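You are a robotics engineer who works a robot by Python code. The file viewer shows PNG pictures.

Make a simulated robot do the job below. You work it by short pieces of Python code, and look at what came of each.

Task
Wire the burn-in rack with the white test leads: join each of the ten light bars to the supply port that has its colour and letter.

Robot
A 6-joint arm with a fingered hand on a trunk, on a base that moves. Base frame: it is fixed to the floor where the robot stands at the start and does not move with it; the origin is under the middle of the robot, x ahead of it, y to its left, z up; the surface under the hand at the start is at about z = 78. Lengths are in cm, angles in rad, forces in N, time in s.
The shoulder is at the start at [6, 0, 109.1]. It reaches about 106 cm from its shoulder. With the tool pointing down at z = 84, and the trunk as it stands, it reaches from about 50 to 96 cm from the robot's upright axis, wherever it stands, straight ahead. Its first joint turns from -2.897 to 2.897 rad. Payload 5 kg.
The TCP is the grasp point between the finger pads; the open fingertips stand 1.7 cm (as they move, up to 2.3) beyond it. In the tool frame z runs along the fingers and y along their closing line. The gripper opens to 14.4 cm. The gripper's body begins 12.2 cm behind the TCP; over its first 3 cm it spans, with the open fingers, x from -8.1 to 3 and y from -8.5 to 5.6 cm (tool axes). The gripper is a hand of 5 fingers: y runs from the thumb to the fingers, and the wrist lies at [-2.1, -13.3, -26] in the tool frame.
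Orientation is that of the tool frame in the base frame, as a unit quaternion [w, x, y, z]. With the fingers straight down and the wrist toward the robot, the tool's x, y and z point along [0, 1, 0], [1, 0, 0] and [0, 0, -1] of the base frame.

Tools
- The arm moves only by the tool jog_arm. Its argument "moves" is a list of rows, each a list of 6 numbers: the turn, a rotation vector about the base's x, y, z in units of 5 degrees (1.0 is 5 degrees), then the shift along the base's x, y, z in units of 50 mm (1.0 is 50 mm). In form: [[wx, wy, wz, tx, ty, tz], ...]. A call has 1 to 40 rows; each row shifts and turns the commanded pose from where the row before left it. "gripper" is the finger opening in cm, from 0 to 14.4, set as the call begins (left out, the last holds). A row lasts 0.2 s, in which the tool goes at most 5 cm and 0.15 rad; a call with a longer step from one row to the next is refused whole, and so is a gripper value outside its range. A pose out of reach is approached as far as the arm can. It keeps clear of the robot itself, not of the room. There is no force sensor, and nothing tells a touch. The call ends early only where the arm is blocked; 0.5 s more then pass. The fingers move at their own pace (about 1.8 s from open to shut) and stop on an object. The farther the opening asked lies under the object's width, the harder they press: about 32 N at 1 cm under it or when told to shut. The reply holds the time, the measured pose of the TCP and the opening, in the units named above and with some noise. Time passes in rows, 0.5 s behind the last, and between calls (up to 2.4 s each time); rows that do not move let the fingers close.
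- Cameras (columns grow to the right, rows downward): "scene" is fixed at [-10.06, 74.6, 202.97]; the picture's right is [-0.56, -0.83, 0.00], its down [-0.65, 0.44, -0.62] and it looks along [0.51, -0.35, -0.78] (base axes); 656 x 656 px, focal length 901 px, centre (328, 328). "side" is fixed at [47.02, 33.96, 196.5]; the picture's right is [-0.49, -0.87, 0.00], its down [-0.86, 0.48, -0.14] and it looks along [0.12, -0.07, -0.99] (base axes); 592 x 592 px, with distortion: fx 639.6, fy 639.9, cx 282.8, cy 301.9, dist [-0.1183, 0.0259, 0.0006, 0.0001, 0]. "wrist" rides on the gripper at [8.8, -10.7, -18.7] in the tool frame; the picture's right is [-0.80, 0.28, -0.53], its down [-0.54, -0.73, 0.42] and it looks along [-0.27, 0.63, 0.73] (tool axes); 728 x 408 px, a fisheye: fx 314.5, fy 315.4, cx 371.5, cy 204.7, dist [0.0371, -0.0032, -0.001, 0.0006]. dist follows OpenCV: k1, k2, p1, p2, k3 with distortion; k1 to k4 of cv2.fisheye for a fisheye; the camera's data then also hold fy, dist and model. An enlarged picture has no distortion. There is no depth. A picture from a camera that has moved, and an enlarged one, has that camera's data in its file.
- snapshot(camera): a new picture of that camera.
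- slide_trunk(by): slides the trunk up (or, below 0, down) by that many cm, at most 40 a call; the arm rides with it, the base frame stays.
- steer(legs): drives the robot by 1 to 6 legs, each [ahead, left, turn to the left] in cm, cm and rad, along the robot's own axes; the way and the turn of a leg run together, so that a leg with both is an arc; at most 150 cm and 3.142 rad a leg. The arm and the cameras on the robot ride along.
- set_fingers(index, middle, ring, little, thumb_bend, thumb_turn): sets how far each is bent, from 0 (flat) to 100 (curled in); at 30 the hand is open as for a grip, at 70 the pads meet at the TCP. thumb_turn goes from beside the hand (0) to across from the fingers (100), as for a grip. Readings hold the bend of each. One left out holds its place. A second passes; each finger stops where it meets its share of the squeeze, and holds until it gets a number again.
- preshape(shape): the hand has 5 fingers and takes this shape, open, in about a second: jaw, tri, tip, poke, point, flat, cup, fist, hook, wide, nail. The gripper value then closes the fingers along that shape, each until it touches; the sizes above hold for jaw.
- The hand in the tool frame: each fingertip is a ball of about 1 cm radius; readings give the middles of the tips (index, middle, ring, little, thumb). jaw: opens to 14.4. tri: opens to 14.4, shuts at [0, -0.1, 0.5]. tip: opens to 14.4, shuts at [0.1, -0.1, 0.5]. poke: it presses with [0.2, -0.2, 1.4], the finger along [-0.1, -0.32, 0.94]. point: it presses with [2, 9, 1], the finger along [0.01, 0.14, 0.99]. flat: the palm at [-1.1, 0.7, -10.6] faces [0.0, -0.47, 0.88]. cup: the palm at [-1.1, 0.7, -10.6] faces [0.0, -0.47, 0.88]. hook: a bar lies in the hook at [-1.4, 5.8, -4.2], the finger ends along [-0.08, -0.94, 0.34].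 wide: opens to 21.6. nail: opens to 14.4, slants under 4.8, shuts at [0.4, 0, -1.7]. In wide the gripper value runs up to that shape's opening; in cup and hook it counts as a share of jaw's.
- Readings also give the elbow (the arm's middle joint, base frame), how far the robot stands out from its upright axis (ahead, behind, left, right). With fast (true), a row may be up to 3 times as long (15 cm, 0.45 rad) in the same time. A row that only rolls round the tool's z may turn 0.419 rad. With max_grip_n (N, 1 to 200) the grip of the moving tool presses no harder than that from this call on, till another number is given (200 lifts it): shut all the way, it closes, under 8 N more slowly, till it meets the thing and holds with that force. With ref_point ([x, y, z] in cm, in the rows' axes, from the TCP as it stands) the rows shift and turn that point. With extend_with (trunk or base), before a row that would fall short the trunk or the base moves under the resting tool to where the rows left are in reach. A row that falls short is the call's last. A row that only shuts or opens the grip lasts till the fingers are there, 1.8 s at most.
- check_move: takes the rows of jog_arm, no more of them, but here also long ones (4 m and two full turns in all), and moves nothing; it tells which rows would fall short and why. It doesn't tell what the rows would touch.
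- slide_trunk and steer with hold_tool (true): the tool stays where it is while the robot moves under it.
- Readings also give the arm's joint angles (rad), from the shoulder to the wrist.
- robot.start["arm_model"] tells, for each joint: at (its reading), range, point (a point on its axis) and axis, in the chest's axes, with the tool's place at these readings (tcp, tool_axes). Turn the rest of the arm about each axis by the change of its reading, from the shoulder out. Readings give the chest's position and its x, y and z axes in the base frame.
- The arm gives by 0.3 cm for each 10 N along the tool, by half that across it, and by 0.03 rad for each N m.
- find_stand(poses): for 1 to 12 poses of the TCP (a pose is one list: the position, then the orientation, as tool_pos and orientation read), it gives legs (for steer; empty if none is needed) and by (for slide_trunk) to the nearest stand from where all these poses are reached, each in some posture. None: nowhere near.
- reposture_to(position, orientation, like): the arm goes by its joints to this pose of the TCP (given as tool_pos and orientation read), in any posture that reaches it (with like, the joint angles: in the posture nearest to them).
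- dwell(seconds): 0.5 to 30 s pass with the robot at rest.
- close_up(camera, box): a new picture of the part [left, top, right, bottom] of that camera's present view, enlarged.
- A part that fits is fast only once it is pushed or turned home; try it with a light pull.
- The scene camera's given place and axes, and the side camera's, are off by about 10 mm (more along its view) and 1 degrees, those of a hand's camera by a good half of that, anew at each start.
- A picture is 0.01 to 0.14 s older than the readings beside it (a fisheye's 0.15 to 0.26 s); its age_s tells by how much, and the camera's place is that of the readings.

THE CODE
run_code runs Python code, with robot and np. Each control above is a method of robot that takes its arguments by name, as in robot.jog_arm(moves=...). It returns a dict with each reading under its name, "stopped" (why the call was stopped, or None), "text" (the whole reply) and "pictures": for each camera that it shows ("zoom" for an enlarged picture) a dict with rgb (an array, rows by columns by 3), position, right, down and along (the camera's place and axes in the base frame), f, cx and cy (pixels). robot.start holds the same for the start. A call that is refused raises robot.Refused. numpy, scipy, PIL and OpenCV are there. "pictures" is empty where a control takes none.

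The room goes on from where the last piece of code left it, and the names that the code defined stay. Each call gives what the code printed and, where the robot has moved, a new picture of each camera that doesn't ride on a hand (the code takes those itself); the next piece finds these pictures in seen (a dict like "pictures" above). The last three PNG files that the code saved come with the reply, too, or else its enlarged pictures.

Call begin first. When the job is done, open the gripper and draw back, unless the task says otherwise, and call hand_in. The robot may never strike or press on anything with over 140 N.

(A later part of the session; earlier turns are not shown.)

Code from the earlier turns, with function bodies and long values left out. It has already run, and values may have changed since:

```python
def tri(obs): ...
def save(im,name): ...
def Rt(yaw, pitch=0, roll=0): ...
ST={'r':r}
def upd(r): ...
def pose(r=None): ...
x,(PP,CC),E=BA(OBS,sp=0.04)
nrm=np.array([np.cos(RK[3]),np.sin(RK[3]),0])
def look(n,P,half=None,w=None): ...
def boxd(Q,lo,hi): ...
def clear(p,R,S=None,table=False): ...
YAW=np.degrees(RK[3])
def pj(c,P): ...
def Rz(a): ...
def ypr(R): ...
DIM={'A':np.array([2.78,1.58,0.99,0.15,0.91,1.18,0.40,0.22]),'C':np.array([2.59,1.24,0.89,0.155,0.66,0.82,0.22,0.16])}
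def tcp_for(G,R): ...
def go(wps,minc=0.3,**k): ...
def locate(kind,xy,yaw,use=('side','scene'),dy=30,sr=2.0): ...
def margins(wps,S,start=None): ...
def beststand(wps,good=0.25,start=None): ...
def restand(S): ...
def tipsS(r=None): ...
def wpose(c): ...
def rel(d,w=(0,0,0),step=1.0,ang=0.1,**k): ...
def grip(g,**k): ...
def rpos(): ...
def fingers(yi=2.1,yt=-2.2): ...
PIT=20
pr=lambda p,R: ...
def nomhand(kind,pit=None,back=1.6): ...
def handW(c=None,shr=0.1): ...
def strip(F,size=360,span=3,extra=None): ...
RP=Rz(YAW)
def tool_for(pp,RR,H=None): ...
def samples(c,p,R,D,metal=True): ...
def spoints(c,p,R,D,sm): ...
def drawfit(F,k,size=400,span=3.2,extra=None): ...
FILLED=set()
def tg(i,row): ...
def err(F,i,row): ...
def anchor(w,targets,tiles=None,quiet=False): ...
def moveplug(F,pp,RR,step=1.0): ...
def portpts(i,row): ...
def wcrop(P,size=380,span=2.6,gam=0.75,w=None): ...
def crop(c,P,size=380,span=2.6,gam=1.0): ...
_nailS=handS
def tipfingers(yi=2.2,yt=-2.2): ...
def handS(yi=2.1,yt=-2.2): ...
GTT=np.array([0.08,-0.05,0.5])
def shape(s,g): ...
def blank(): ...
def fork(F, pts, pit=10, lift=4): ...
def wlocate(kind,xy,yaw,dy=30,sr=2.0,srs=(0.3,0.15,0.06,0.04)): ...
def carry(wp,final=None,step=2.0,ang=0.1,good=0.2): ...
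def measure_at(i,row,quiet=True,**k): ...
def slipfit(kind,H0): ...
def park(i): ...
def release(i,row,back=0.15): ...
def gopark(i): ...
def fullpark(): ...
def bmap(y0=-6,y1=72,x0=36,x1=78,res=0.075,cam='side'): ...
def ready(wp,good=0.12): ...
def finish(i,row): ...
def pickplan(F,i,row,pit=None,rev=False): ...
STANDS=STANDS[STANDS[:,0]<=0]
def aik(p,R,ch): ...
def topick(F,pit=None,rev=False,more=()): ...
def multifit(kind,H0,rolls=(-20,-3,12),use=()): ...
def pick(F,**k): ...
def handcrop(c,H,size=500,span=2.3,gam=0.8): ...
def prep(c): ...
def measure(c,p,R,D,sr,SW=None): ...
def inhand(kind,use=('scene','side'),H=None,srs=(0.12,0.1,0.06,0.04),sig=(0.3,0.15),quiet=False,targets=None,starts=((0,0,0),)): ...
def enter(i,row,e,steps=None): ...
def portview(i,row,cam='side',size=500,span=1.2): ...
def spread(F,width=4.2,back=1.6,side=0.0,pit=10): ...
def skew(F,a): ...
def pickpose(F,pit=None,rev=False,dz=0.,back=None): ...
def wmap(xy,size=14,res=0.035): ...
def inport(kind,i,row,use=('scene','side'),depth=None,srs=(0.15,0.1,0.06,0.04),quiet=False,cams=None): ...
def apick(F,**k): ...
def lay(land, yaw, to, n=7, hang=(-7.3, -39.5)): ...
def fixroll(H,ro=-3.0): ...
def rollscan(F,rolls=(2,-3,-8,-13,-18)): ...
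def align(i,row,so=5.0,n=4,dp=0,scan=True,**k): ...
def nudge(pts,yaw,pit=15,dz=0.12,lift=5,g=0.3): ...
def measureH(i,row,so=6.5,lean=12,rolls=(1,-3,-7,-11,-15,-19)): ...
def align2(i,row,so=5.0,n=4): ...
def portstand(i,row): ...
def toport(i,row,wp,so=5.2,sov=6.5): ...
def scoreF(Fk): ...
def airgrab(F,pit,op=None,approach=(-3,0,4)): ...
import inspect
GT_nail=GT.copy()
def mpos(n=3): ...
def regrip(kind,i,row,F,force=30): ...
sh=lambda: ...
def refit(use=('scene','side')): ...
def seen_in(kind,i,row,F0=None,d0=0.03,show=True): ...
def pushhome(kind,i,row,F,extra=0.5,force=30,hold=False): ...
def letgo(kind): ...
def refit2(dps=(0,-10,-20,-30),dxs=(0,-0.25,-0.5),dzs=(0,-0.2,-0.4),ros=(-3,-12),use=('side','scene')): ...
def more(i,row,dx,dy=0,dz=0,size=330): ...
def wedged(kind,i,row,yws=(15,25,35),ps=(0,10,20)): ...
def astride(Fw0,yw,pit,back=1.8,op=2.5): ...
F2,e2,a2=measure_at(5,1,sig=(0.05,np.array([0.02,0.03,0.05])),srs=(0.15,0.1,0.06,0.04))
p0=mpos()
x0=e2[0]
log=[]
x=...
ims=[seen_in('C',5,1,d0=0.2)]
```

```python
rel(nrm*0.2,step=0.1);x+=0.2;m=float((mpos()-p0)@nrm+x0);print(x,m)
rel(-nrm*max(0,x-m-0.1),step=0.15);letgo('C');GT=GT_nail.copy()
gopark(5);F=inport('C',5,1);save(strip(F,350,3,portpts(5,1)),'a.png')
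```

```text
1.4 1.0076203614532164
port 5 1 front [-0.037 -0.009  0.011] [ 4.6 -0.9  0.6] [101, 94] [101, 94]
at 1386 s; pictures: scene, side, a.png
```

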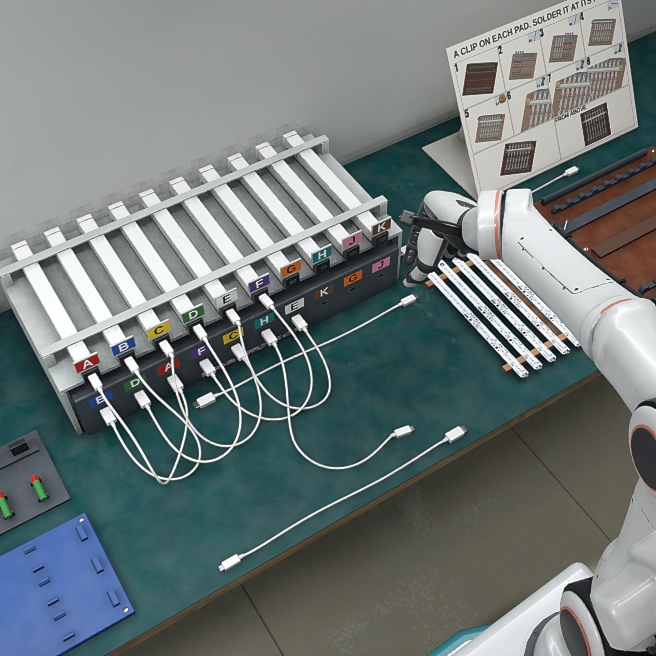

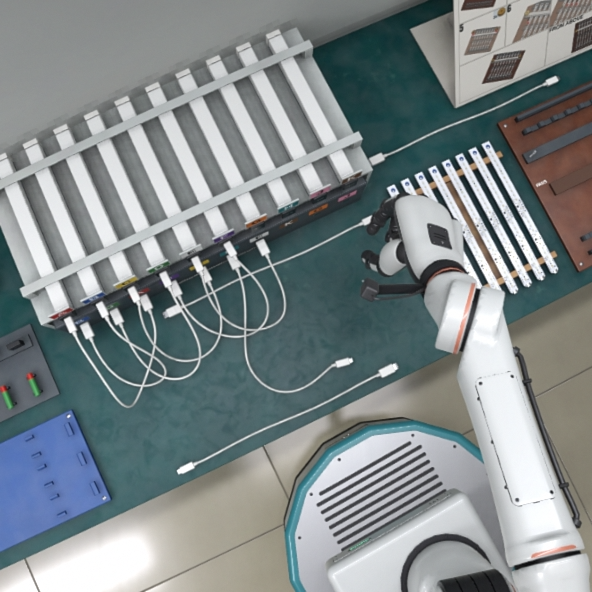

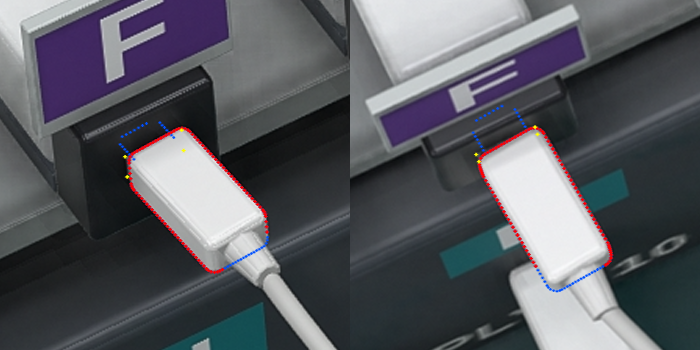

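```python
FILLED.add((5,1))
regrip('C',5,1,F);p0=mpos();ims=[seen_in('C',5,1)]
def step(dd,i=5,row=1,kind='C'):
    rel(RP@np.array(dd,float),step=0.1);print(dd,(RP.T@(mpos()-p0)).round(2));ims.append(seen_in(kind,i,row))
step([-0.15,0,0]);step([0.45,0.25,0])
for k in range(4):
    if abs(ST['seen'][1][0])<1.5: break
    step([0,0.15*np.sign(ST['seen'][1][0]),0])
step([0.2,0,0]);step([-0.4,0,0])
save(np.hstack(ims),'a.png')
```

```text
regrip shift [ 0.14 -0.   -0.1 ] [41] True
  plug [-0.019 -0.028  0.005] [ 6.   2.9 -0.1] [41, 43] w 0.92
[-0.15, 0, 0] [0.   0.15 0.  ]
  plug [-0.043 -0.053  0.002] [ 2.7 -2.8 -3.8] [45, 42] w 0.92
[0.45, 0.25, 0] [ 0.06  0.12 -0.02]
  plug [-0.022 -0.025  0.004] [4.7 3.5 0.4] [41, 41] w 0.92
[0, np.float64(0.15), 0] [ 0.02  0.19 -0.02]
  plug [-0.029 -0.004  0.004] [3.5 1.1 0.8] [40, 38] w 0.89
[0, np.float64(0.15), 0] [ 0.02  0.4  -0.03]
  plug [-0.016  0.01  -0.001] [ 2.6 -0.   1.3] [33, 38] w 0.88
[0, np.float64(0.15), 0] [-0.06  0.5   0.06]
  plug [-0.001  0.034  0.004] [-0.2 -0.9  1.6] [34, 38] w 0.88
[0.2, 0, 0] [ 0.15  0.52 -0.01]
  plug [ 0.007  0.037 -0.003] [ 0.4 -1.1  1.6] [29, 37] w 0.88
[-0.4, 0, 0] [0.11 0.43 0.06]
  plug [0.017 0.035 0.002] [0.2 0.1 1.8] [31, 42] w 0.89
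at 1404 s; pictures: scene, side, a.png
```

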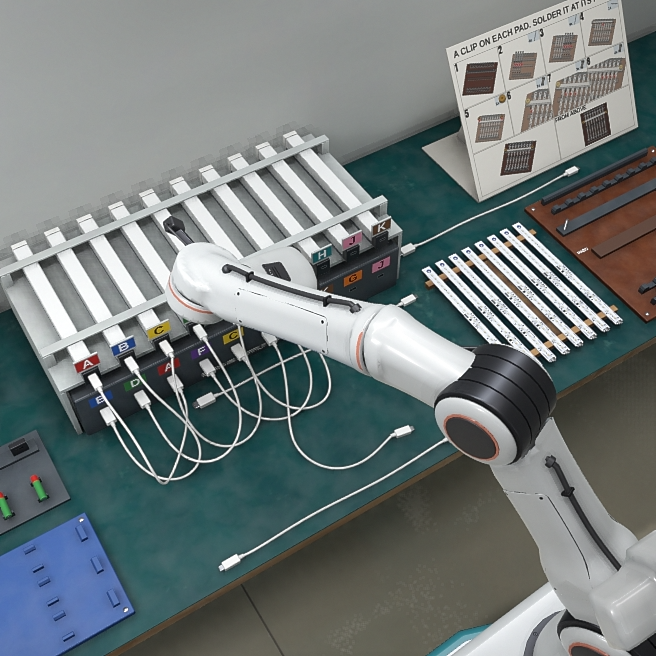

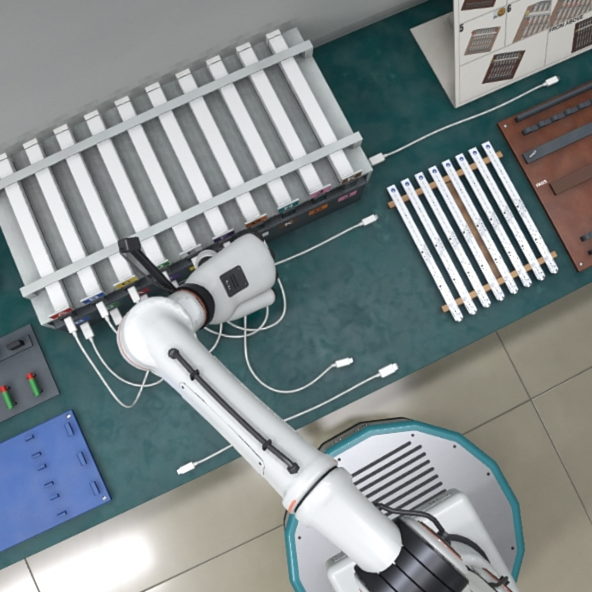

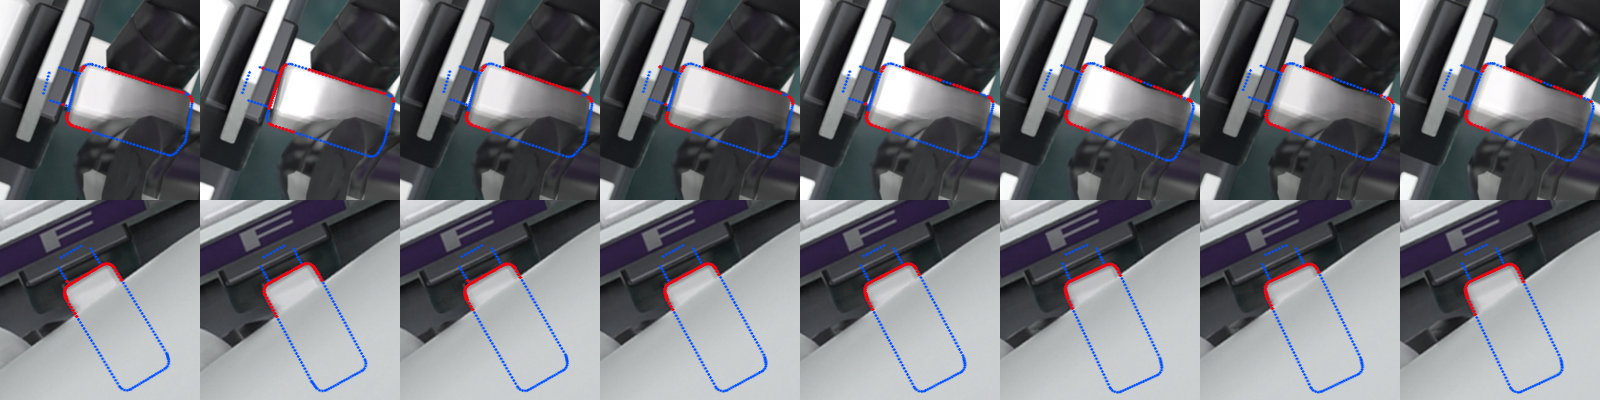

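```python
ims=[]
step([0,-0.25,0]);step([0,-0.25,0]);step([0.1,0.3,0]);step([0,0.2,0])
for k in range(3):
    if abs(ST['seen'][1][0])<1.3: break
    step([0,0.12*np.sign(ST['seen'][1][0]),0])
step([0.3,0,0]);step([-0.35,0,0]);letgo('C');gopark(5);F=inport('C',5,1)
fullpark();save(bmap(-50,40,36,86,0.085),'a.png')
```

```text
[0, -0.25, 0] [ 0.03  0.42 -0.03]
  plug [0.014 0.038 0.   ] [-0.3  0.8  2.3] [32, 41] w 0.89
[0, -0.25, 0] [0.06 0.53 0.07]
  plug [ 0.016  0.034 -0.002] [0.5 0.9 2. ] [32, 41] w 0.9
[0.1, 0.3, 0] [0.09 0.56 0.06]
  plug [-0.012  0.039  0.   ] [ 1.3 -4.   2.3] [39, 40] w 0.9
[0, 0.2, 0] [ 0.15  0.46 -0.05]
  plug [-0.004  0.04  -0.005] [ 0.2 -3.3  1.8] [41, 39] w 0.9
[0.3, 0, 0] [0.23 0.54 0.01]
  plug [ 0.012  0.035 -0.001] [-0.1  0.4  1.4] [30, 36] w 0.89
[-0.35, 0, 0] [0.14 0.44 0.06]
  plug [0.03  0.031 0.002] [-0.2  3.5  1.7] [39, 40] w 0.89
port 5 1 front [0.007 0.04  0.012] [ 0.1 -0.9  4.1] [102, 92] [102, 101]
at 1417 s; pictures: scene, side, a.png
```

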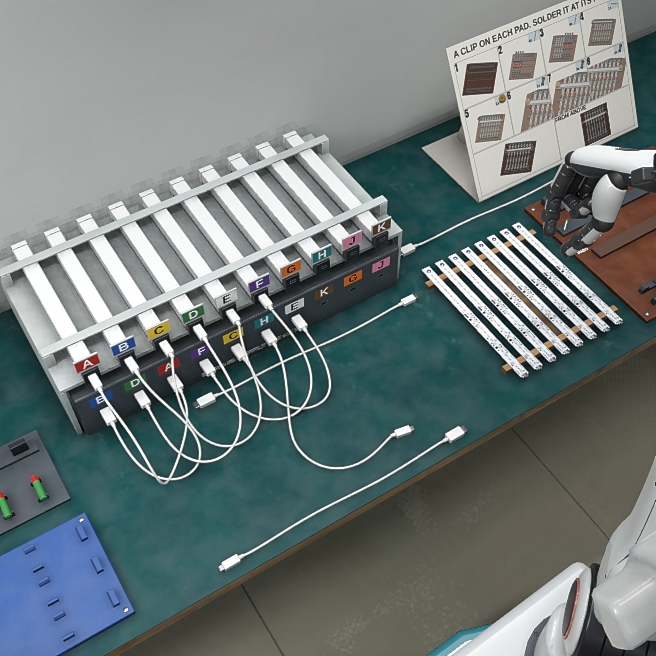

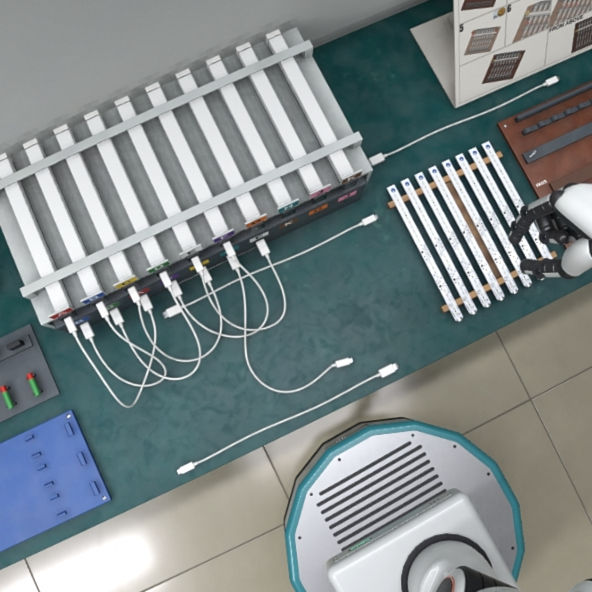

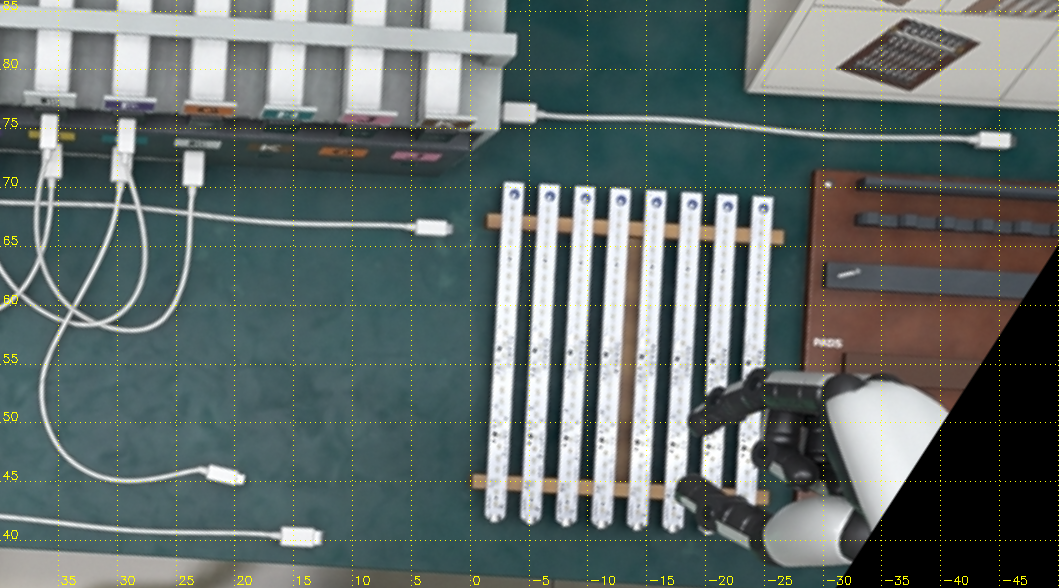

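```python
shape('nail',2.4)
F=locate('A',(76.5,-4.3),88);F['kind']='A'
S=handS();p1,R1=pickpose(F);W=p1+S[:,:3]@R1.T
o=np.argsort(W[:,2]-S[:,3])[:22]
for k in o: print(k,W[k].round(1),round(S[k,3],2),'bottom',round(W[k,2]-S[k,3],2))
print(clear(p1,R1))
cs,cc=look('side',[72,-5,79]),look('scene',[72,-5,79])
save(np.hstack([crop(cs,np.array([72,-5,79.]),560,7,0.8),crop(cc,np.array([72,-5,79.]),560,7,0.8)]),'a.png')
```

```text
[(0.7, array([76.36, -4.16]), np.int64(88)), (0.85, array([76.36, -4.23]), np.int64(83))]
A front [76.458 -2.977 78.351] [92.6  7.7  1.8] [72] [81]
0 [78.6 -4.5 79.1] 1.0 bottom 78.14
19 [74.3 -4.9 79.3] 1.12 bottom 78.18
1 [79.1 -4.5 79.2] 1.01 bottom 78.22
20 [73.8 -4.9 79.4] 1.16 bottom 78.29
2 [79.7 -4.5 79.3] 1.02 bottom 78.31
3 [80.2 -4.5 79.4] 1.03 bottom 78.39
21 [73.2 -5.  79.6] 1.19 bottom 78.41
4 [80.7 -4.5 79.5] 1.04 bottom 78.47
22 [72.6 -5.1 79.7] 1.23 bottom 78.52
5 [81.2 -4.4 79.6] 1.05 bottom 78.55
6 [81.2 -4.4 79.6] 1.05 bottom 78.55
23 [72.  -5.2 79.9] 1.26 bottom 78.63
24 [71.4 -5.3 80. ] 1.3 bottom 78.75
25 [71.4 -5.3 80. ] 1.3 bottom 78.75
7 [81.7 -4.6 80.2] 1.07 bottom 79.11
26 [71.3 -5.5 80.8] 1.33 bottom 79.45
8 [82.1 -4.8 80.8] 1.09 bottom 79.67
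50 [81.2 -9.7 81.1] 1.2 bottom 79.95
40 [81.1 -7.3 81.2] 1.2 bottom 79.98
46 [81.2 -9.7 81.1] 1.1 bottom 80.05
47 [79.9 -9.7 81.2] 1.1 bottom 80.08
36 [81.1 -7.3 81.2] 1.1 bottom 80.08
(3.42, 5)
at 1422 s; pictures: scene, side, a.png
```

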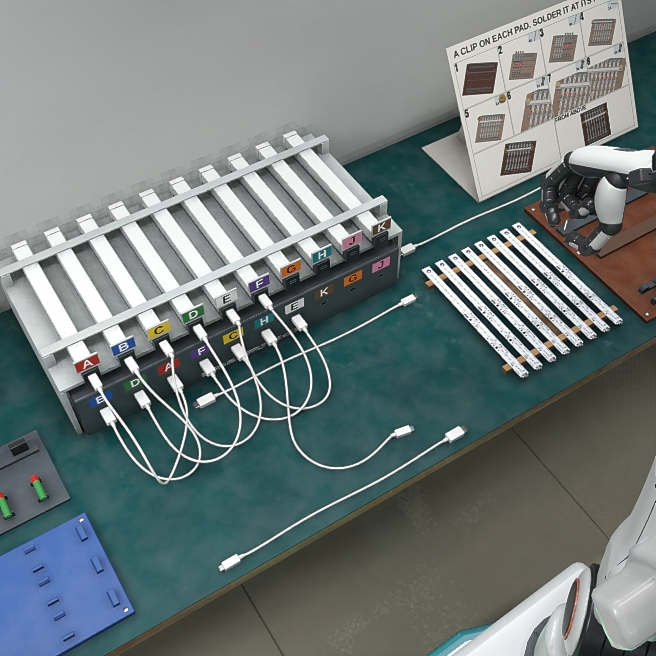

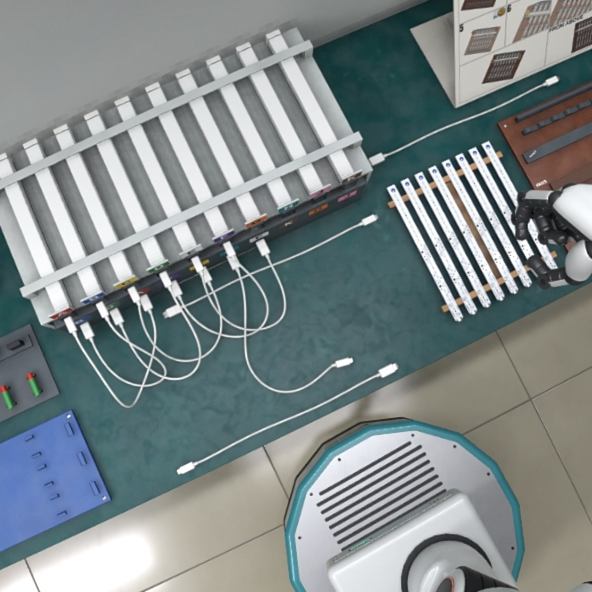

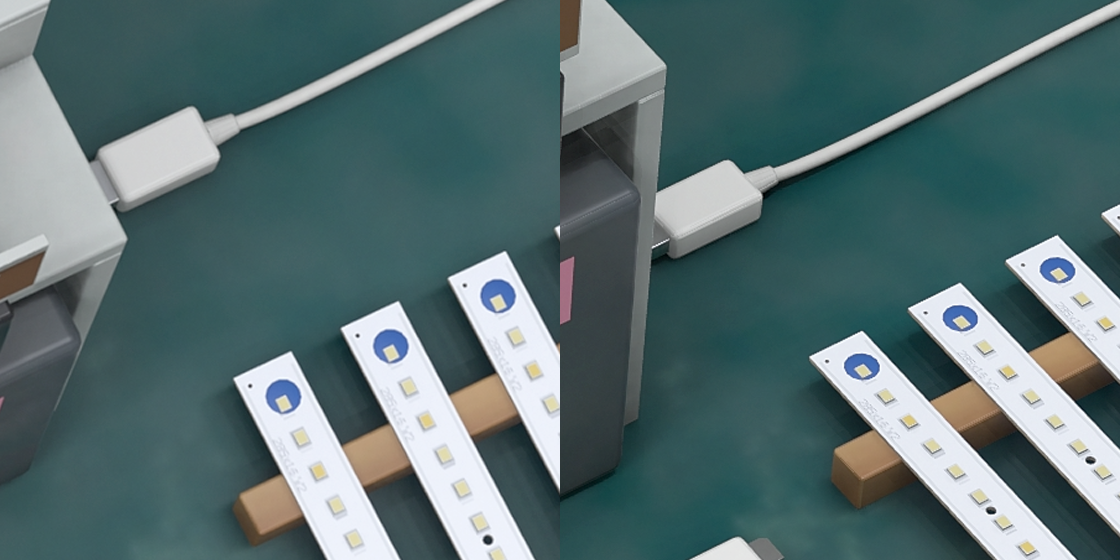

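```python
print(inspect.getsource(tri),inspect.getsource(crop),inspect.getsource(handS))
shape('tip',0.3);St=handS()
def stripclear(p,R,S=None):
    S=handS() if S is None else S;W=p+S[:,:3]@R.T;d=boxd(W,np.array([40,-28,70]),np.array([70.3,-1.3,79.6]))-S[:,3];return round(float(d.min()),2),int(d.argmin())
for yaw in (90,70,50):
    R=Rt(yaw,15);zc=78.0+1.3*np.cos(np.radians(15))+0.5*np.sin(np.radians(15))+0.12
    p=np.array([73.2,-4.6,zc])-R@GTT;print(yaw,stripclear(p,R,St),clear(p,R,St))
```

```text
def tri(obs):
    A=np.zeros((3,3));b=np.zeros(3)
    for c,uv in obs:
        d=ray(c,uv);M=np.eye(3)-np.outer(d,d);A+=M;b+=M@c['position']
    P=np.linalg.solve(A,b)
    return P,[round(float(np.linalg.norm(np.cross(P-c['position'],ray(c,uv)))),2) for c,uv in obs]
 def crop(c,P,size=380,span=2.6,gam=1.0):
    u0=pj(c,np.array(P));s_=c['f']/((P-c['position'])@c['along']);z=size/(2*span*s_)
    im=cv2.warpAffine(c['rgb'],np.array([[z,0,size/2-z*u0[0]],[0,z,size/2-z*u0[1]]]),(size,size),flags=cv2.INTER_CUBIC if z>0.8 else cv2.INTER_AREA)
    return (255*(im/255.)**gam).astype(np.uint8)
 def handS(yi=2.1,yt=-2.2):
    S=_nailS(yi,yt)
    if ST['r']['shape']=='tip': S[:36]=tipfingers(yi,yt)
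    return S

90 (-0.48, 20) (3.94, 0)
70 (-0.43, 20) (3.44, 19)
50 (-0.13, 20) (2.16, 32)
at 1428 s; pictures: scene, side
```

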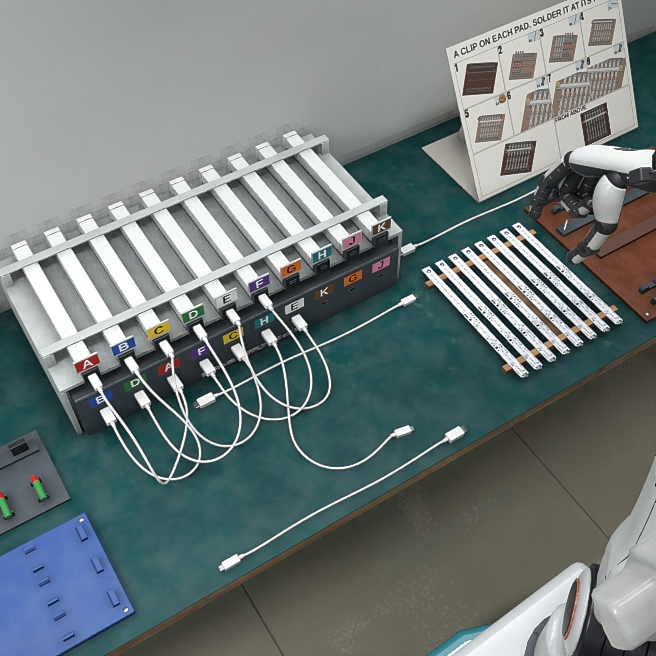

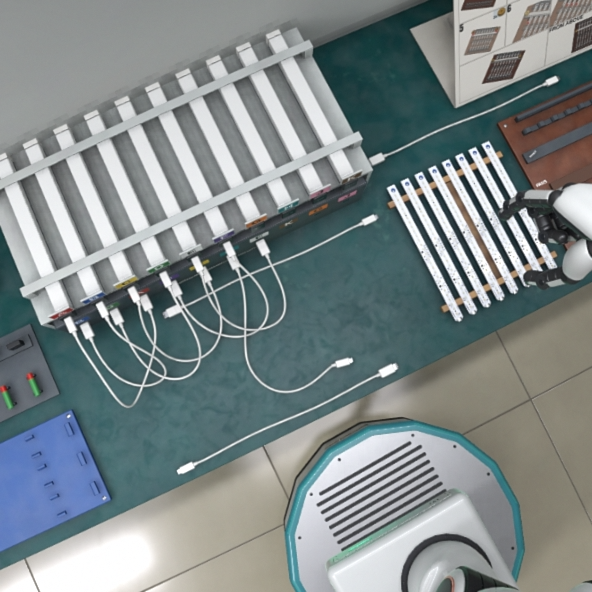

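```python
R=Rt(90,15);print(stripclear(np.array([76.4,-4.6,zc])-R@GTT,R,St),STANDS.min(0),STANDS.max(0))
wp=[(np.array([62,-6,100.]),Rt(85,PIT)),(np.array([76.4,-7,92.]),Rt(90,PIT)),(np.array([76.4,-7.5,85.]),Rt(90,PIT))]
ready(wp+[(np.array([80,-5,77.5]),Rt(90,PIT)),(np.array([80,-5,79.5]),Rt(90,15))],0.25);go(wp);grip(2.3)
F=wlocate('A',(76.4,-4.3),90)
save(np.hstack([wmap((74,-4),14),drawfit(F,0,400)]),'a.png')
```

```text
(2.32, 22) [-12. -20.  78.] [  0.  72. 117.]
restand (array([-4., 20., 96.]), np.float64(0.4), np.float64(0.01), np.float64(0.72))
stand [-4.14 20.   95.7 ] tool moved [-0.03  0.04  0.  ]
wrist sees A 0.94 [76.338 -2.599 78.447] [87.5  2.1 -0.6] [128] [128]
at 1437 s; pictures: scene, side, a.png
```

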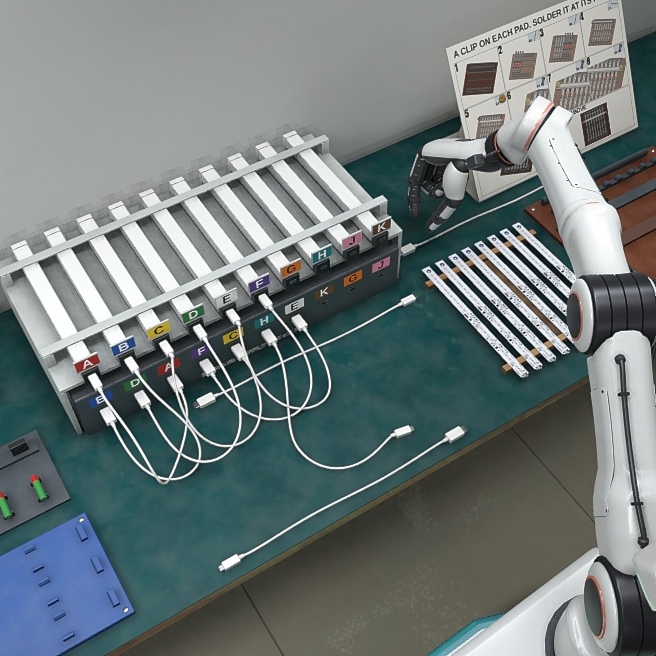

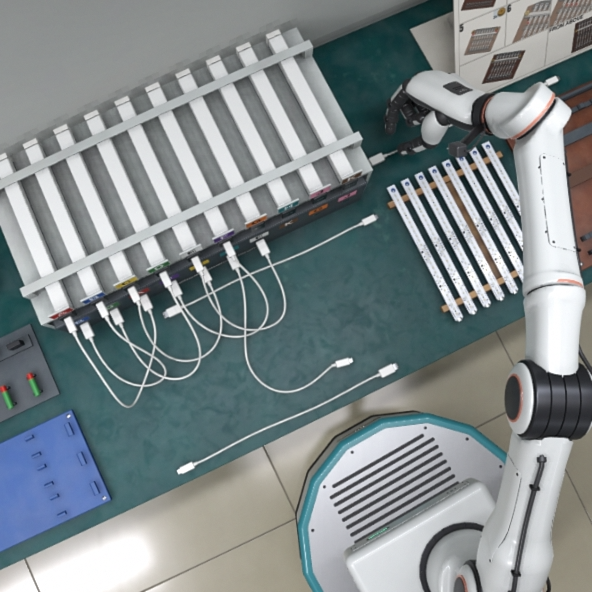

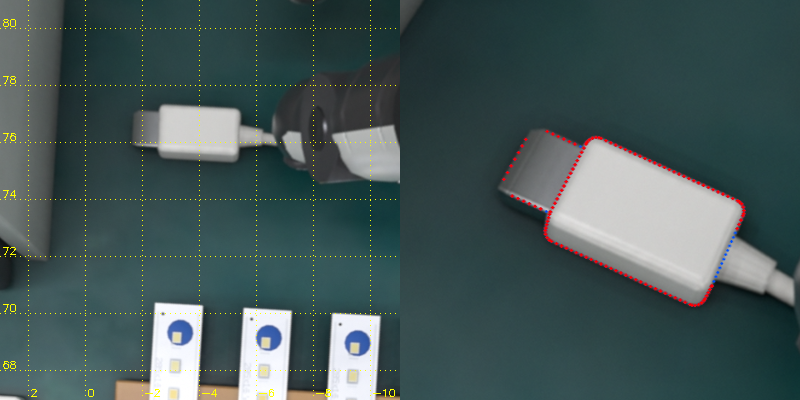

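```python
nudge([(76.3,-4.5),(79.5,-4.6)],90,g=2.4,lift=4)
rel([0,-3,1])
F=wlocate('A',(79.1,-4.1),85)
save(np.hstack([wmap((76,-4),14),drawfit(F,0,400)]),'a.png')
Sn=_nailS(2.1,-2.2);print(stripclear(*pickpose(F),Sn),clear(*pickpose(F),Sn))
```

```text
z off 0.21
wrist sees A 0.94 [79.318 -3.368 78.518] [78.4  1.8 -0.2] [127] [127]
(2.23, 26) (1.16, 82)
at 1448 s; pictures: scene, side, a.png
```

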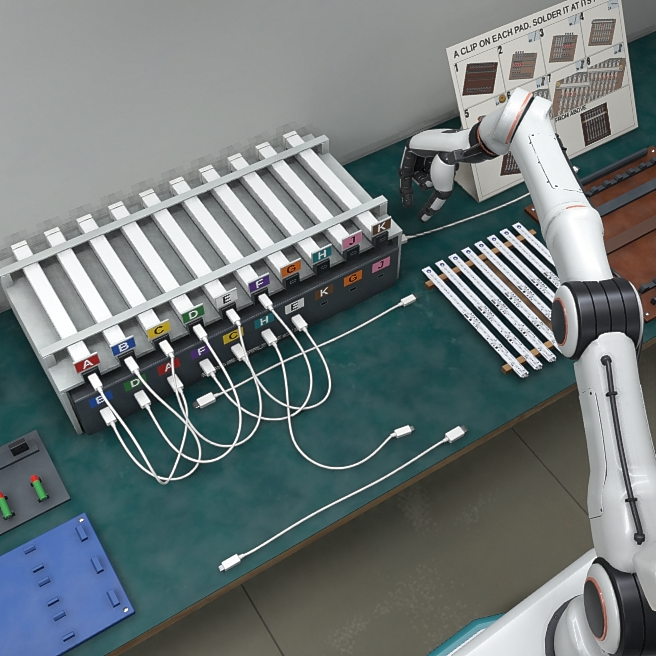

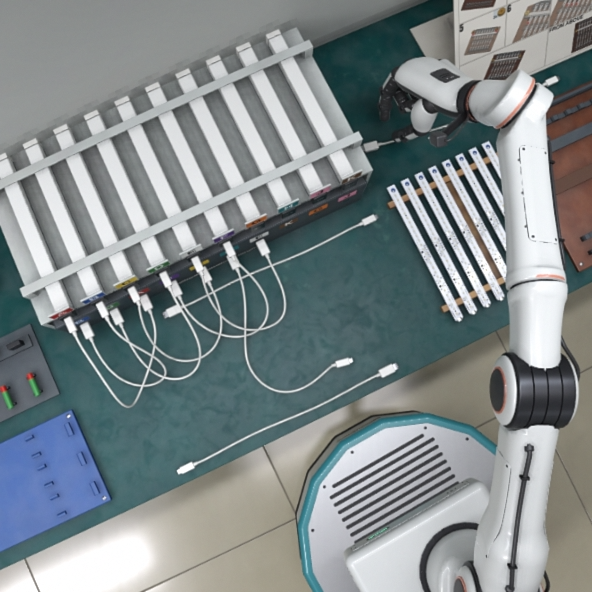

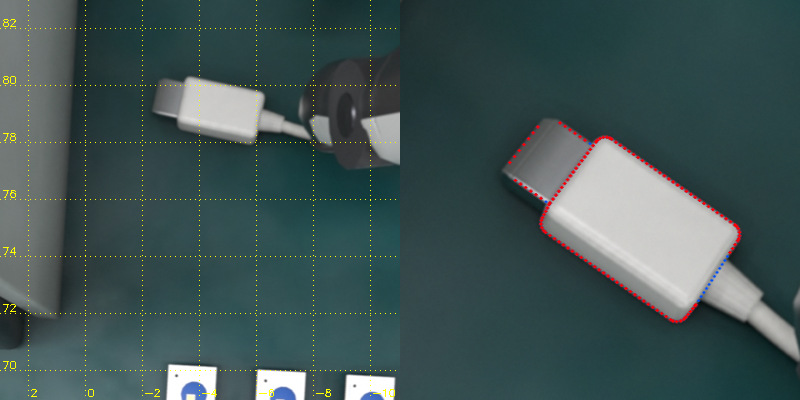

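```python
F10=F
go([([76,-8,98],Rt(85,PIT)),([60,2,100],Rt(40,PIT)),([62,12,92],Rt(YAW,PIT))],step=3)
nudge([(68.7,13),(63,13.3),(58.5,14.3)],YAW,dz=0.04)
fullpark();save(bmap(-10,50,36,78,0.07),'a.png')
```

```text
z off -0.19
at 1473 s; pictures: scene, side, a.png
```

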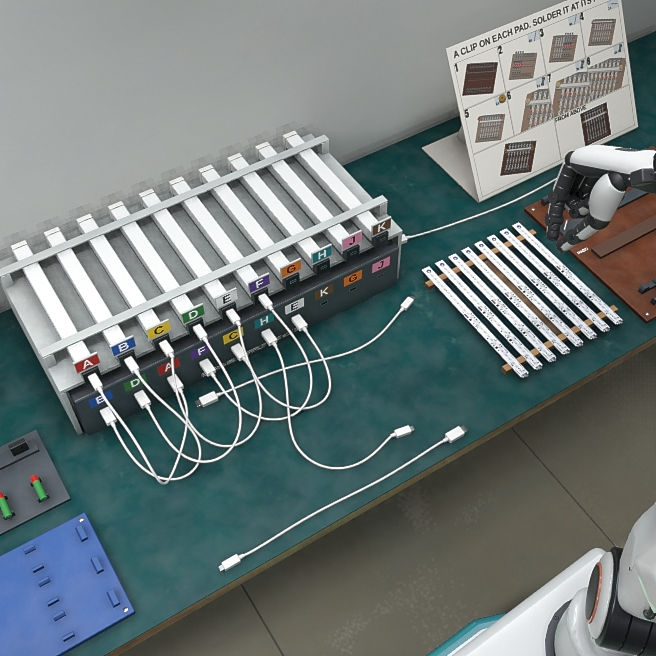

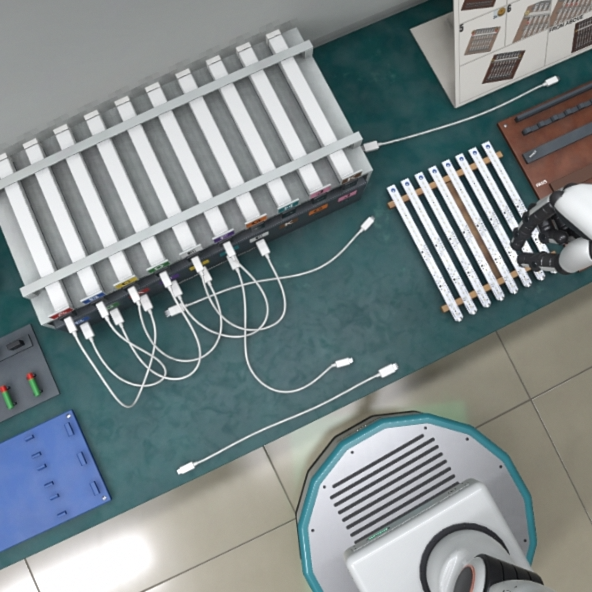

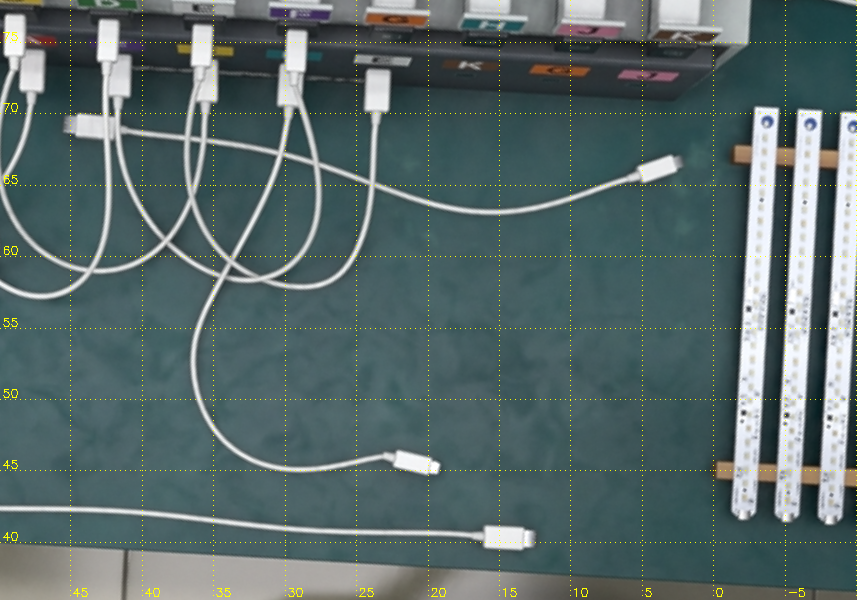

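```python
F=locate('C',(66.2,3.9),-72);c0=F['p']-F['R'][:,0]*DIM['C'][0]/2;yw=ypr(F['R'])[0];u=Rz(yw)[:,0];n_=Rz(yw)[:,1]
s0=(c0+n_*2.2-u*0.15)[:2];s1=(c0-n_*7.0-u*0.15)[:2];print(c0,yw,s0,s1)
R=Rt(yw+85,15);Sc=handS(1.15,-1.15);p=np.r_[s0,zc]-R@GTT;print(stripclear(p,R,Sc),clear(p,R,Sc),clear(p,R))
go([([56,4,100],Rt(40,PIT)),([63,4,92],Rt(yw+85,PIT))],step=3)
nudge([tuple(s0),tuple(s1)],yw+85,dz=0.15,g=0.0)
fullpark();save(bmap(-10,50,36,78,0.07),'a.png')
```

```text
[(0.97, array([66.13,  4.04]), np.int64(-72)), (0.93, array([66.06,  4.11]), np.int64(-72))]
C front [66.571  2.791 78.3  ] [-71.4  -0.5   1.5] [118, 114] [123, 114]
[66.159  4.016 78.312] -71.4 [68.197  4.86 ] [59.477  1.926]
(2.54, 5) (1.19, 5) (0.98, 5)
z off -0.03
at 1494 s; pictures: scene, side, a.png
```

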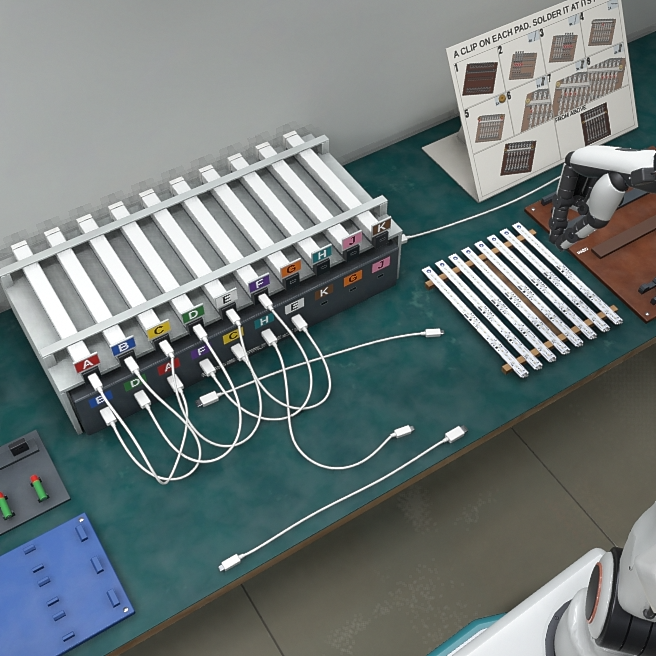

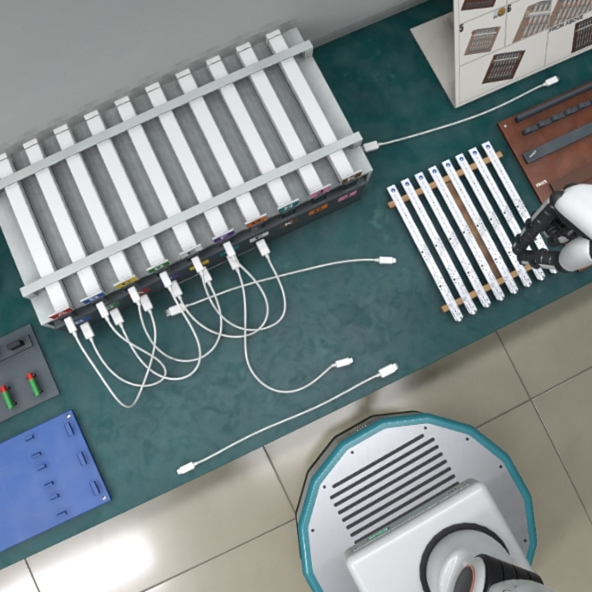

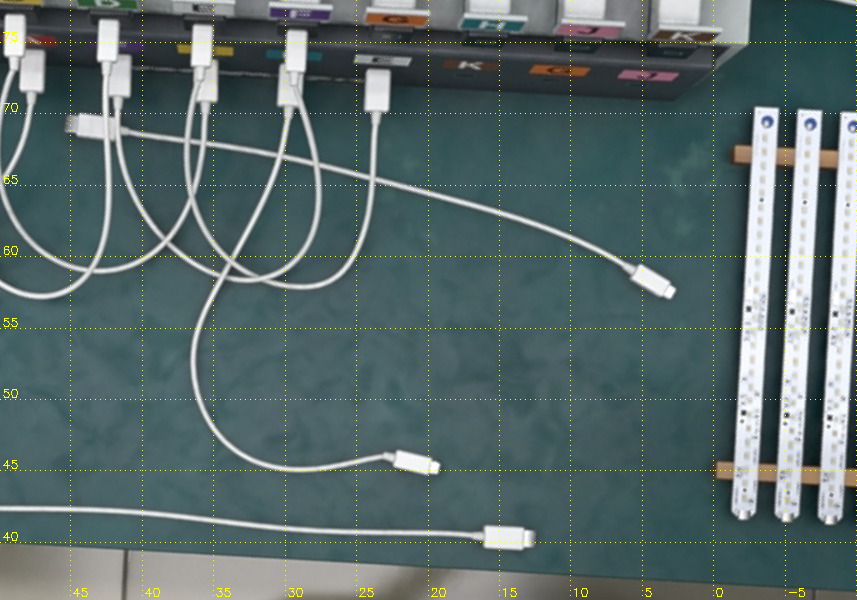

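```python
F=locate('C',(58.4,4.4),-120);F['kind']='C';Sn=_nailS(1.9,-2.0)
for yo in (0,8,16,24):
    ST['yo']=yo;p1,R1=pickpose(F);print(yo,clear(p1,R1,Sn),stripclear(p1,R1,Sn),beststand([(np.array([57,12,96.]),Rt(10,PIT)),(p1+[0,0,10],R1),(p1,R1)],start=pose()))
ST['yo']=0
```

```text
[(0.96, array([58.33,  4.47]), np.int64(-120)), (0.89, array([58.33,  4.54]), np.int64(-120))]
C front [57.712  3.356 78.28 ] [-121.    -0.4    0.9] [104, 117] [124, 118]
0 (-3.6, 80) (2.51, 24) (array([  0.,  28., 105.]), np.float64(0.23), np.float64(-1.0), np.float64(0.23))
8 (-3.6, 80) (3.14, 24) (array([  0.,  24., 102.]), np.float64(0.28), np.float64(-1.0), np.float64(0.28))
16 (-3.6, 80) (3.81, 24) (array([ -4.11,  20.06, 105.  ]), np.float64(0.25), np.float64(-1.0), np.float64(0.32))
24 (-3.38, 80) (4.49, 24) (array([ -4.11,  20.06, 102.  ]), np.float64(0.29), np.float64(-0.06), np.float64(0.4))
at 1494 s; pictures: 2775_zoom.png, 2776_zoom.png
```

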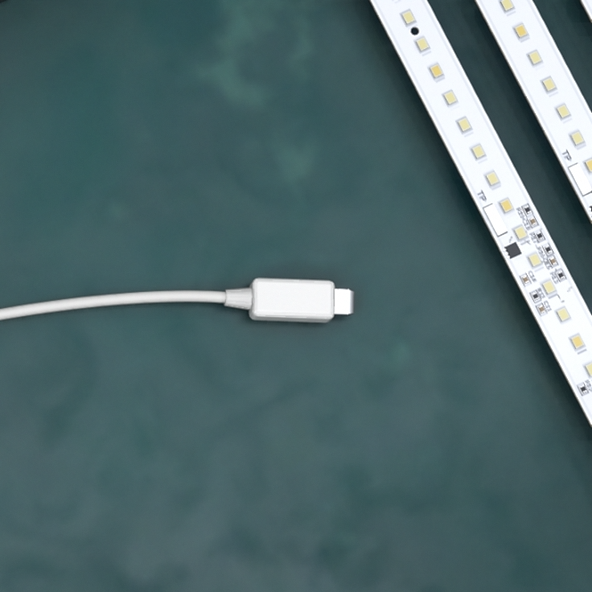

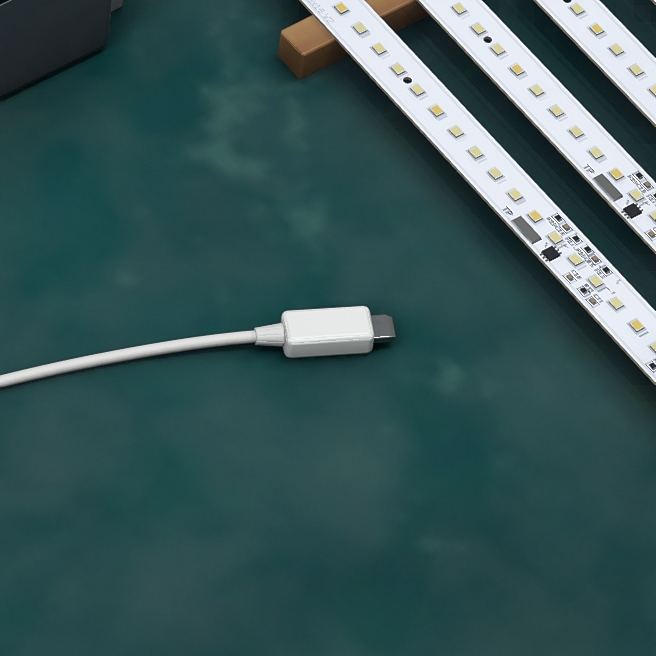

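```python
def uncrop(c,P,size,span,uv):
    u0=pj(c,np.array(P));s_=c['f']/((P-c['position'])@c['along']);z=size/(2*span*s_);return u0+(np.array(uv)-size/2)/z
P_=np.array([72,-5,79.])
for a,b in(((233,378),(249,357)),((292,352),(303,331)),((341,327),(348,309))):
    print(tri([(cs,uncrop(cs,P_,560,7,a)),(cc,uncrop(cc,P_,560,7,b))]))
for pit in (20,12,6):
    p1,R1=pickpose(F,pit,True);print(pit,p1,clear(p1,R1,Sn),stripclear(p1,R1,Sn),beststand([(np.array([57,12,96.]),Rt(50,PIT)),(p1+[0,0,10],R1),(p1,R1)],start=pose()))
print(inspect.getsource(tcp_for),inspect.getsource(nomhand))
```

```text
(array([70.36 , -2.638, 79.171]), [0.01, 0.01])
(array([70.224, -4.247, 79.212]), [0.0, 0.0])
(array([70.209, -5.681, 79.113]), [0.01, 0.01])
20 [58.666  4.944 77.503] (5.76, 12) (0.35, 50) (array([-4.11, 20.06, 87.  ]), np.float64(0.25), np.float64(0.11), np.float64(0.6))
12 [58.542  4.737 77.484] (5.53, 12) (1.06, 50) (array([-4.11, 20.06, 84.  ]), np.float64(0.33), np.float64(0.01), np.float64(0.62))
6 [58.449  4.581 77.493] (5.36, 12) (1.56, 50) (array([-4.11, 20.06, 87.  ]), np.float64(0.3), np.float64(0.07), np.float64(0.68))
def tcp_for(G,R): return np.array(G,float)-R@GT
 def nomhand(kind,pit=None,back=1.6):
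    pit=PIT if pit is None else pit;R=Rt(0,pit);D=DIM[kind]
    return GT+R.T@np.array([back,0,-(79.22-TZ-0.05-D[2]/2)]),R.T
at 1494 s; pictures: none, as the robot has not moved
```

```python
topick(F,pit=10,rev=True)
Fh=pick(F,pit=10,rev=True,force=12,op=2.05,back=1.3);print(ST['r']['grip_width'],rpos())
save(strip(Fh,400,3),'a.png')
```

```text
restand (array([-4.06, 20.14, 87.  ]), np.float64(0.26), np.float64(0.02), np.float64(0.92))
stand [-4.15 20.22 87.28] tool moved [ 0.04 -0.04  0.16]
hover fit [-0.078  0.197  0.041] [-121.1    0.1    0.1] [63] [64]
down: aim 77.49 read 77.78 77.44
width 0.69 0.62
in hand [-0.987 -0.076 -1.184] ypr [-178.    -9.2    1.7] pinch [-1.213  0.137  0.755] [58] [60]
0.62 [58.36  4.44 80.58]
at 1511 s; pictures: scene, side, a.png
```

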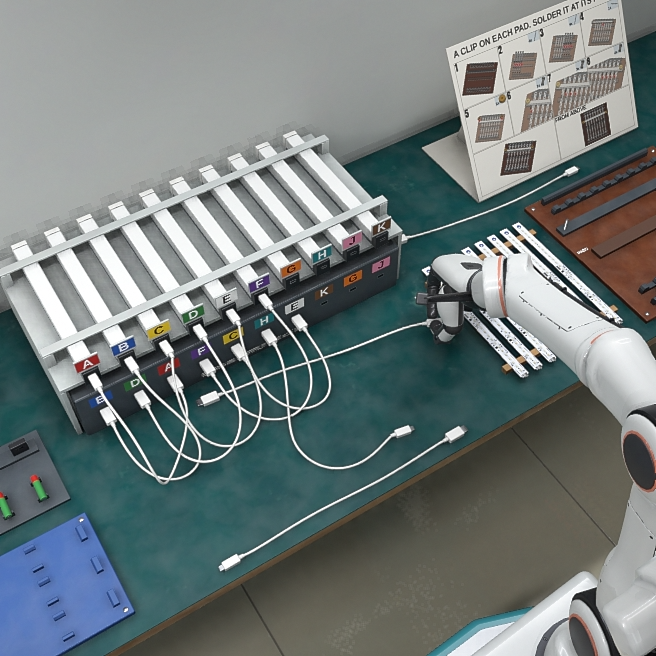

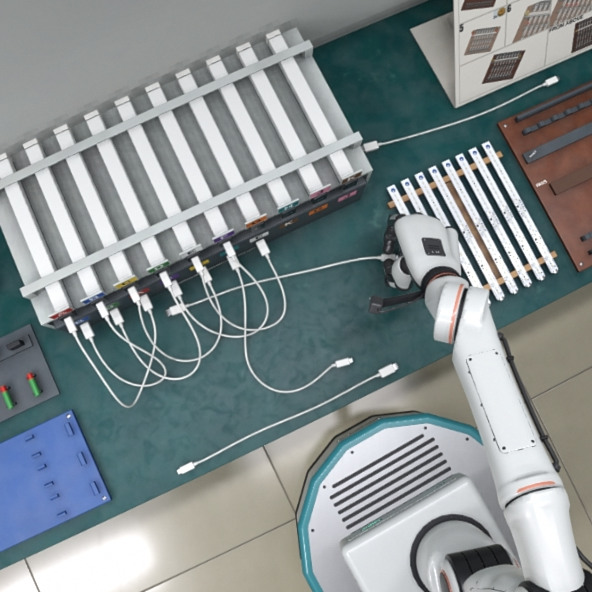

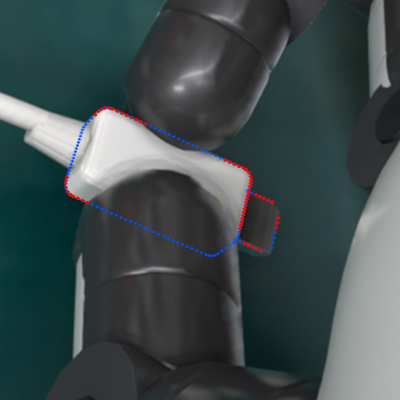

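```python
wp=[([60,3,86],Rt(68,10)),([63,-3,91],Rt(82,10)),([64.5,-10,97],Rt(90,10)),([64.5,-12,103],Rt(90,10))]
wp2=[([63,-6,114],Rt(90,10)),([58,0,123],Rt(90,10))]
ready(wp+wp2,0.15);go(wp,step=1.2);print(ST['r']['grip_width'])
```

```text
restand (array([-4.14, 20.21, 93.  ]), np.float64(0.36), np.float64(-1.0), np.float64(0.59))
stand [-4.09 20.06 92.66] tool moved [ 0.14  0.   -0.18]
0.62
at 1519 s; pictures: scene, side
```

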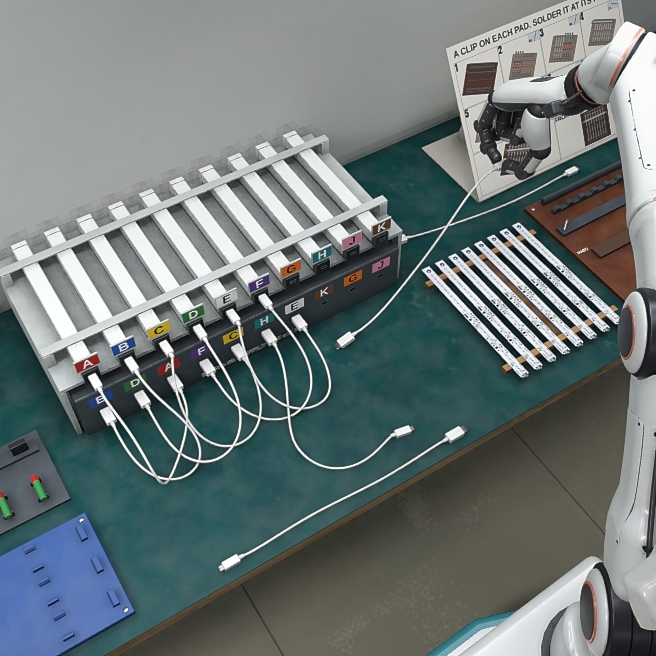

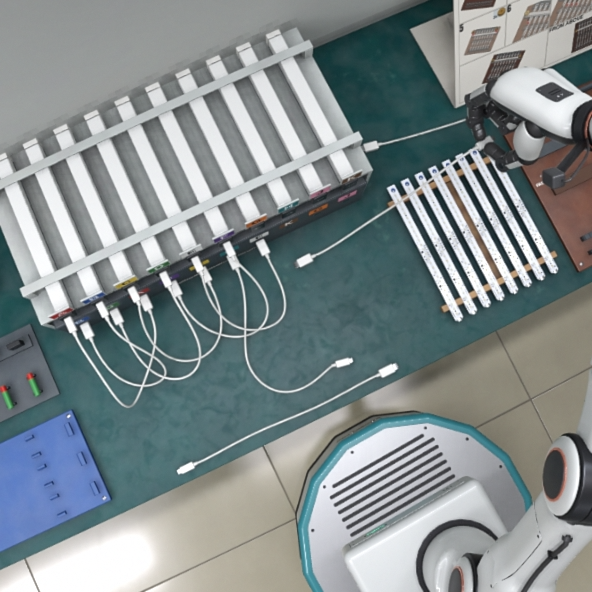

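```python
go(wp2,step=1.5)
wp3=[([51,20,124],Rt(90,10)),([49.5,48,124],Rt(90,10))]
lay=[([49.5,48,119],Rt(90,10)),([49.5,37,114],Rt(90,10)),([49,26,107],Rt(90,10)),([48,16,96],Rt(85,10)),([46.5,9,86],Rt(78,10)),([45,5.5,79.5],Rt(72,10)),([45,5.5,77.5],Rt(72,10))]
print(beststand(wp3+lay,start=pose()),beststand(wp3,start=pose()))
ready(wp3+lay,0.12);go(wp3,step=1.6);upd(robot.dwell(seconds=2));print(ST['r']['grip_width'])
```

```text
(array([-8., 28., 99.]), np.float64(0.28), np.float64(0.14), np.float64(0.42)) (array([-4.1 , 20.1 , 92.56]), np.float64(0.46), np.float64(0.46), np.float64(0.82))
0.53
at 1533 s; pictures: scene, side
```

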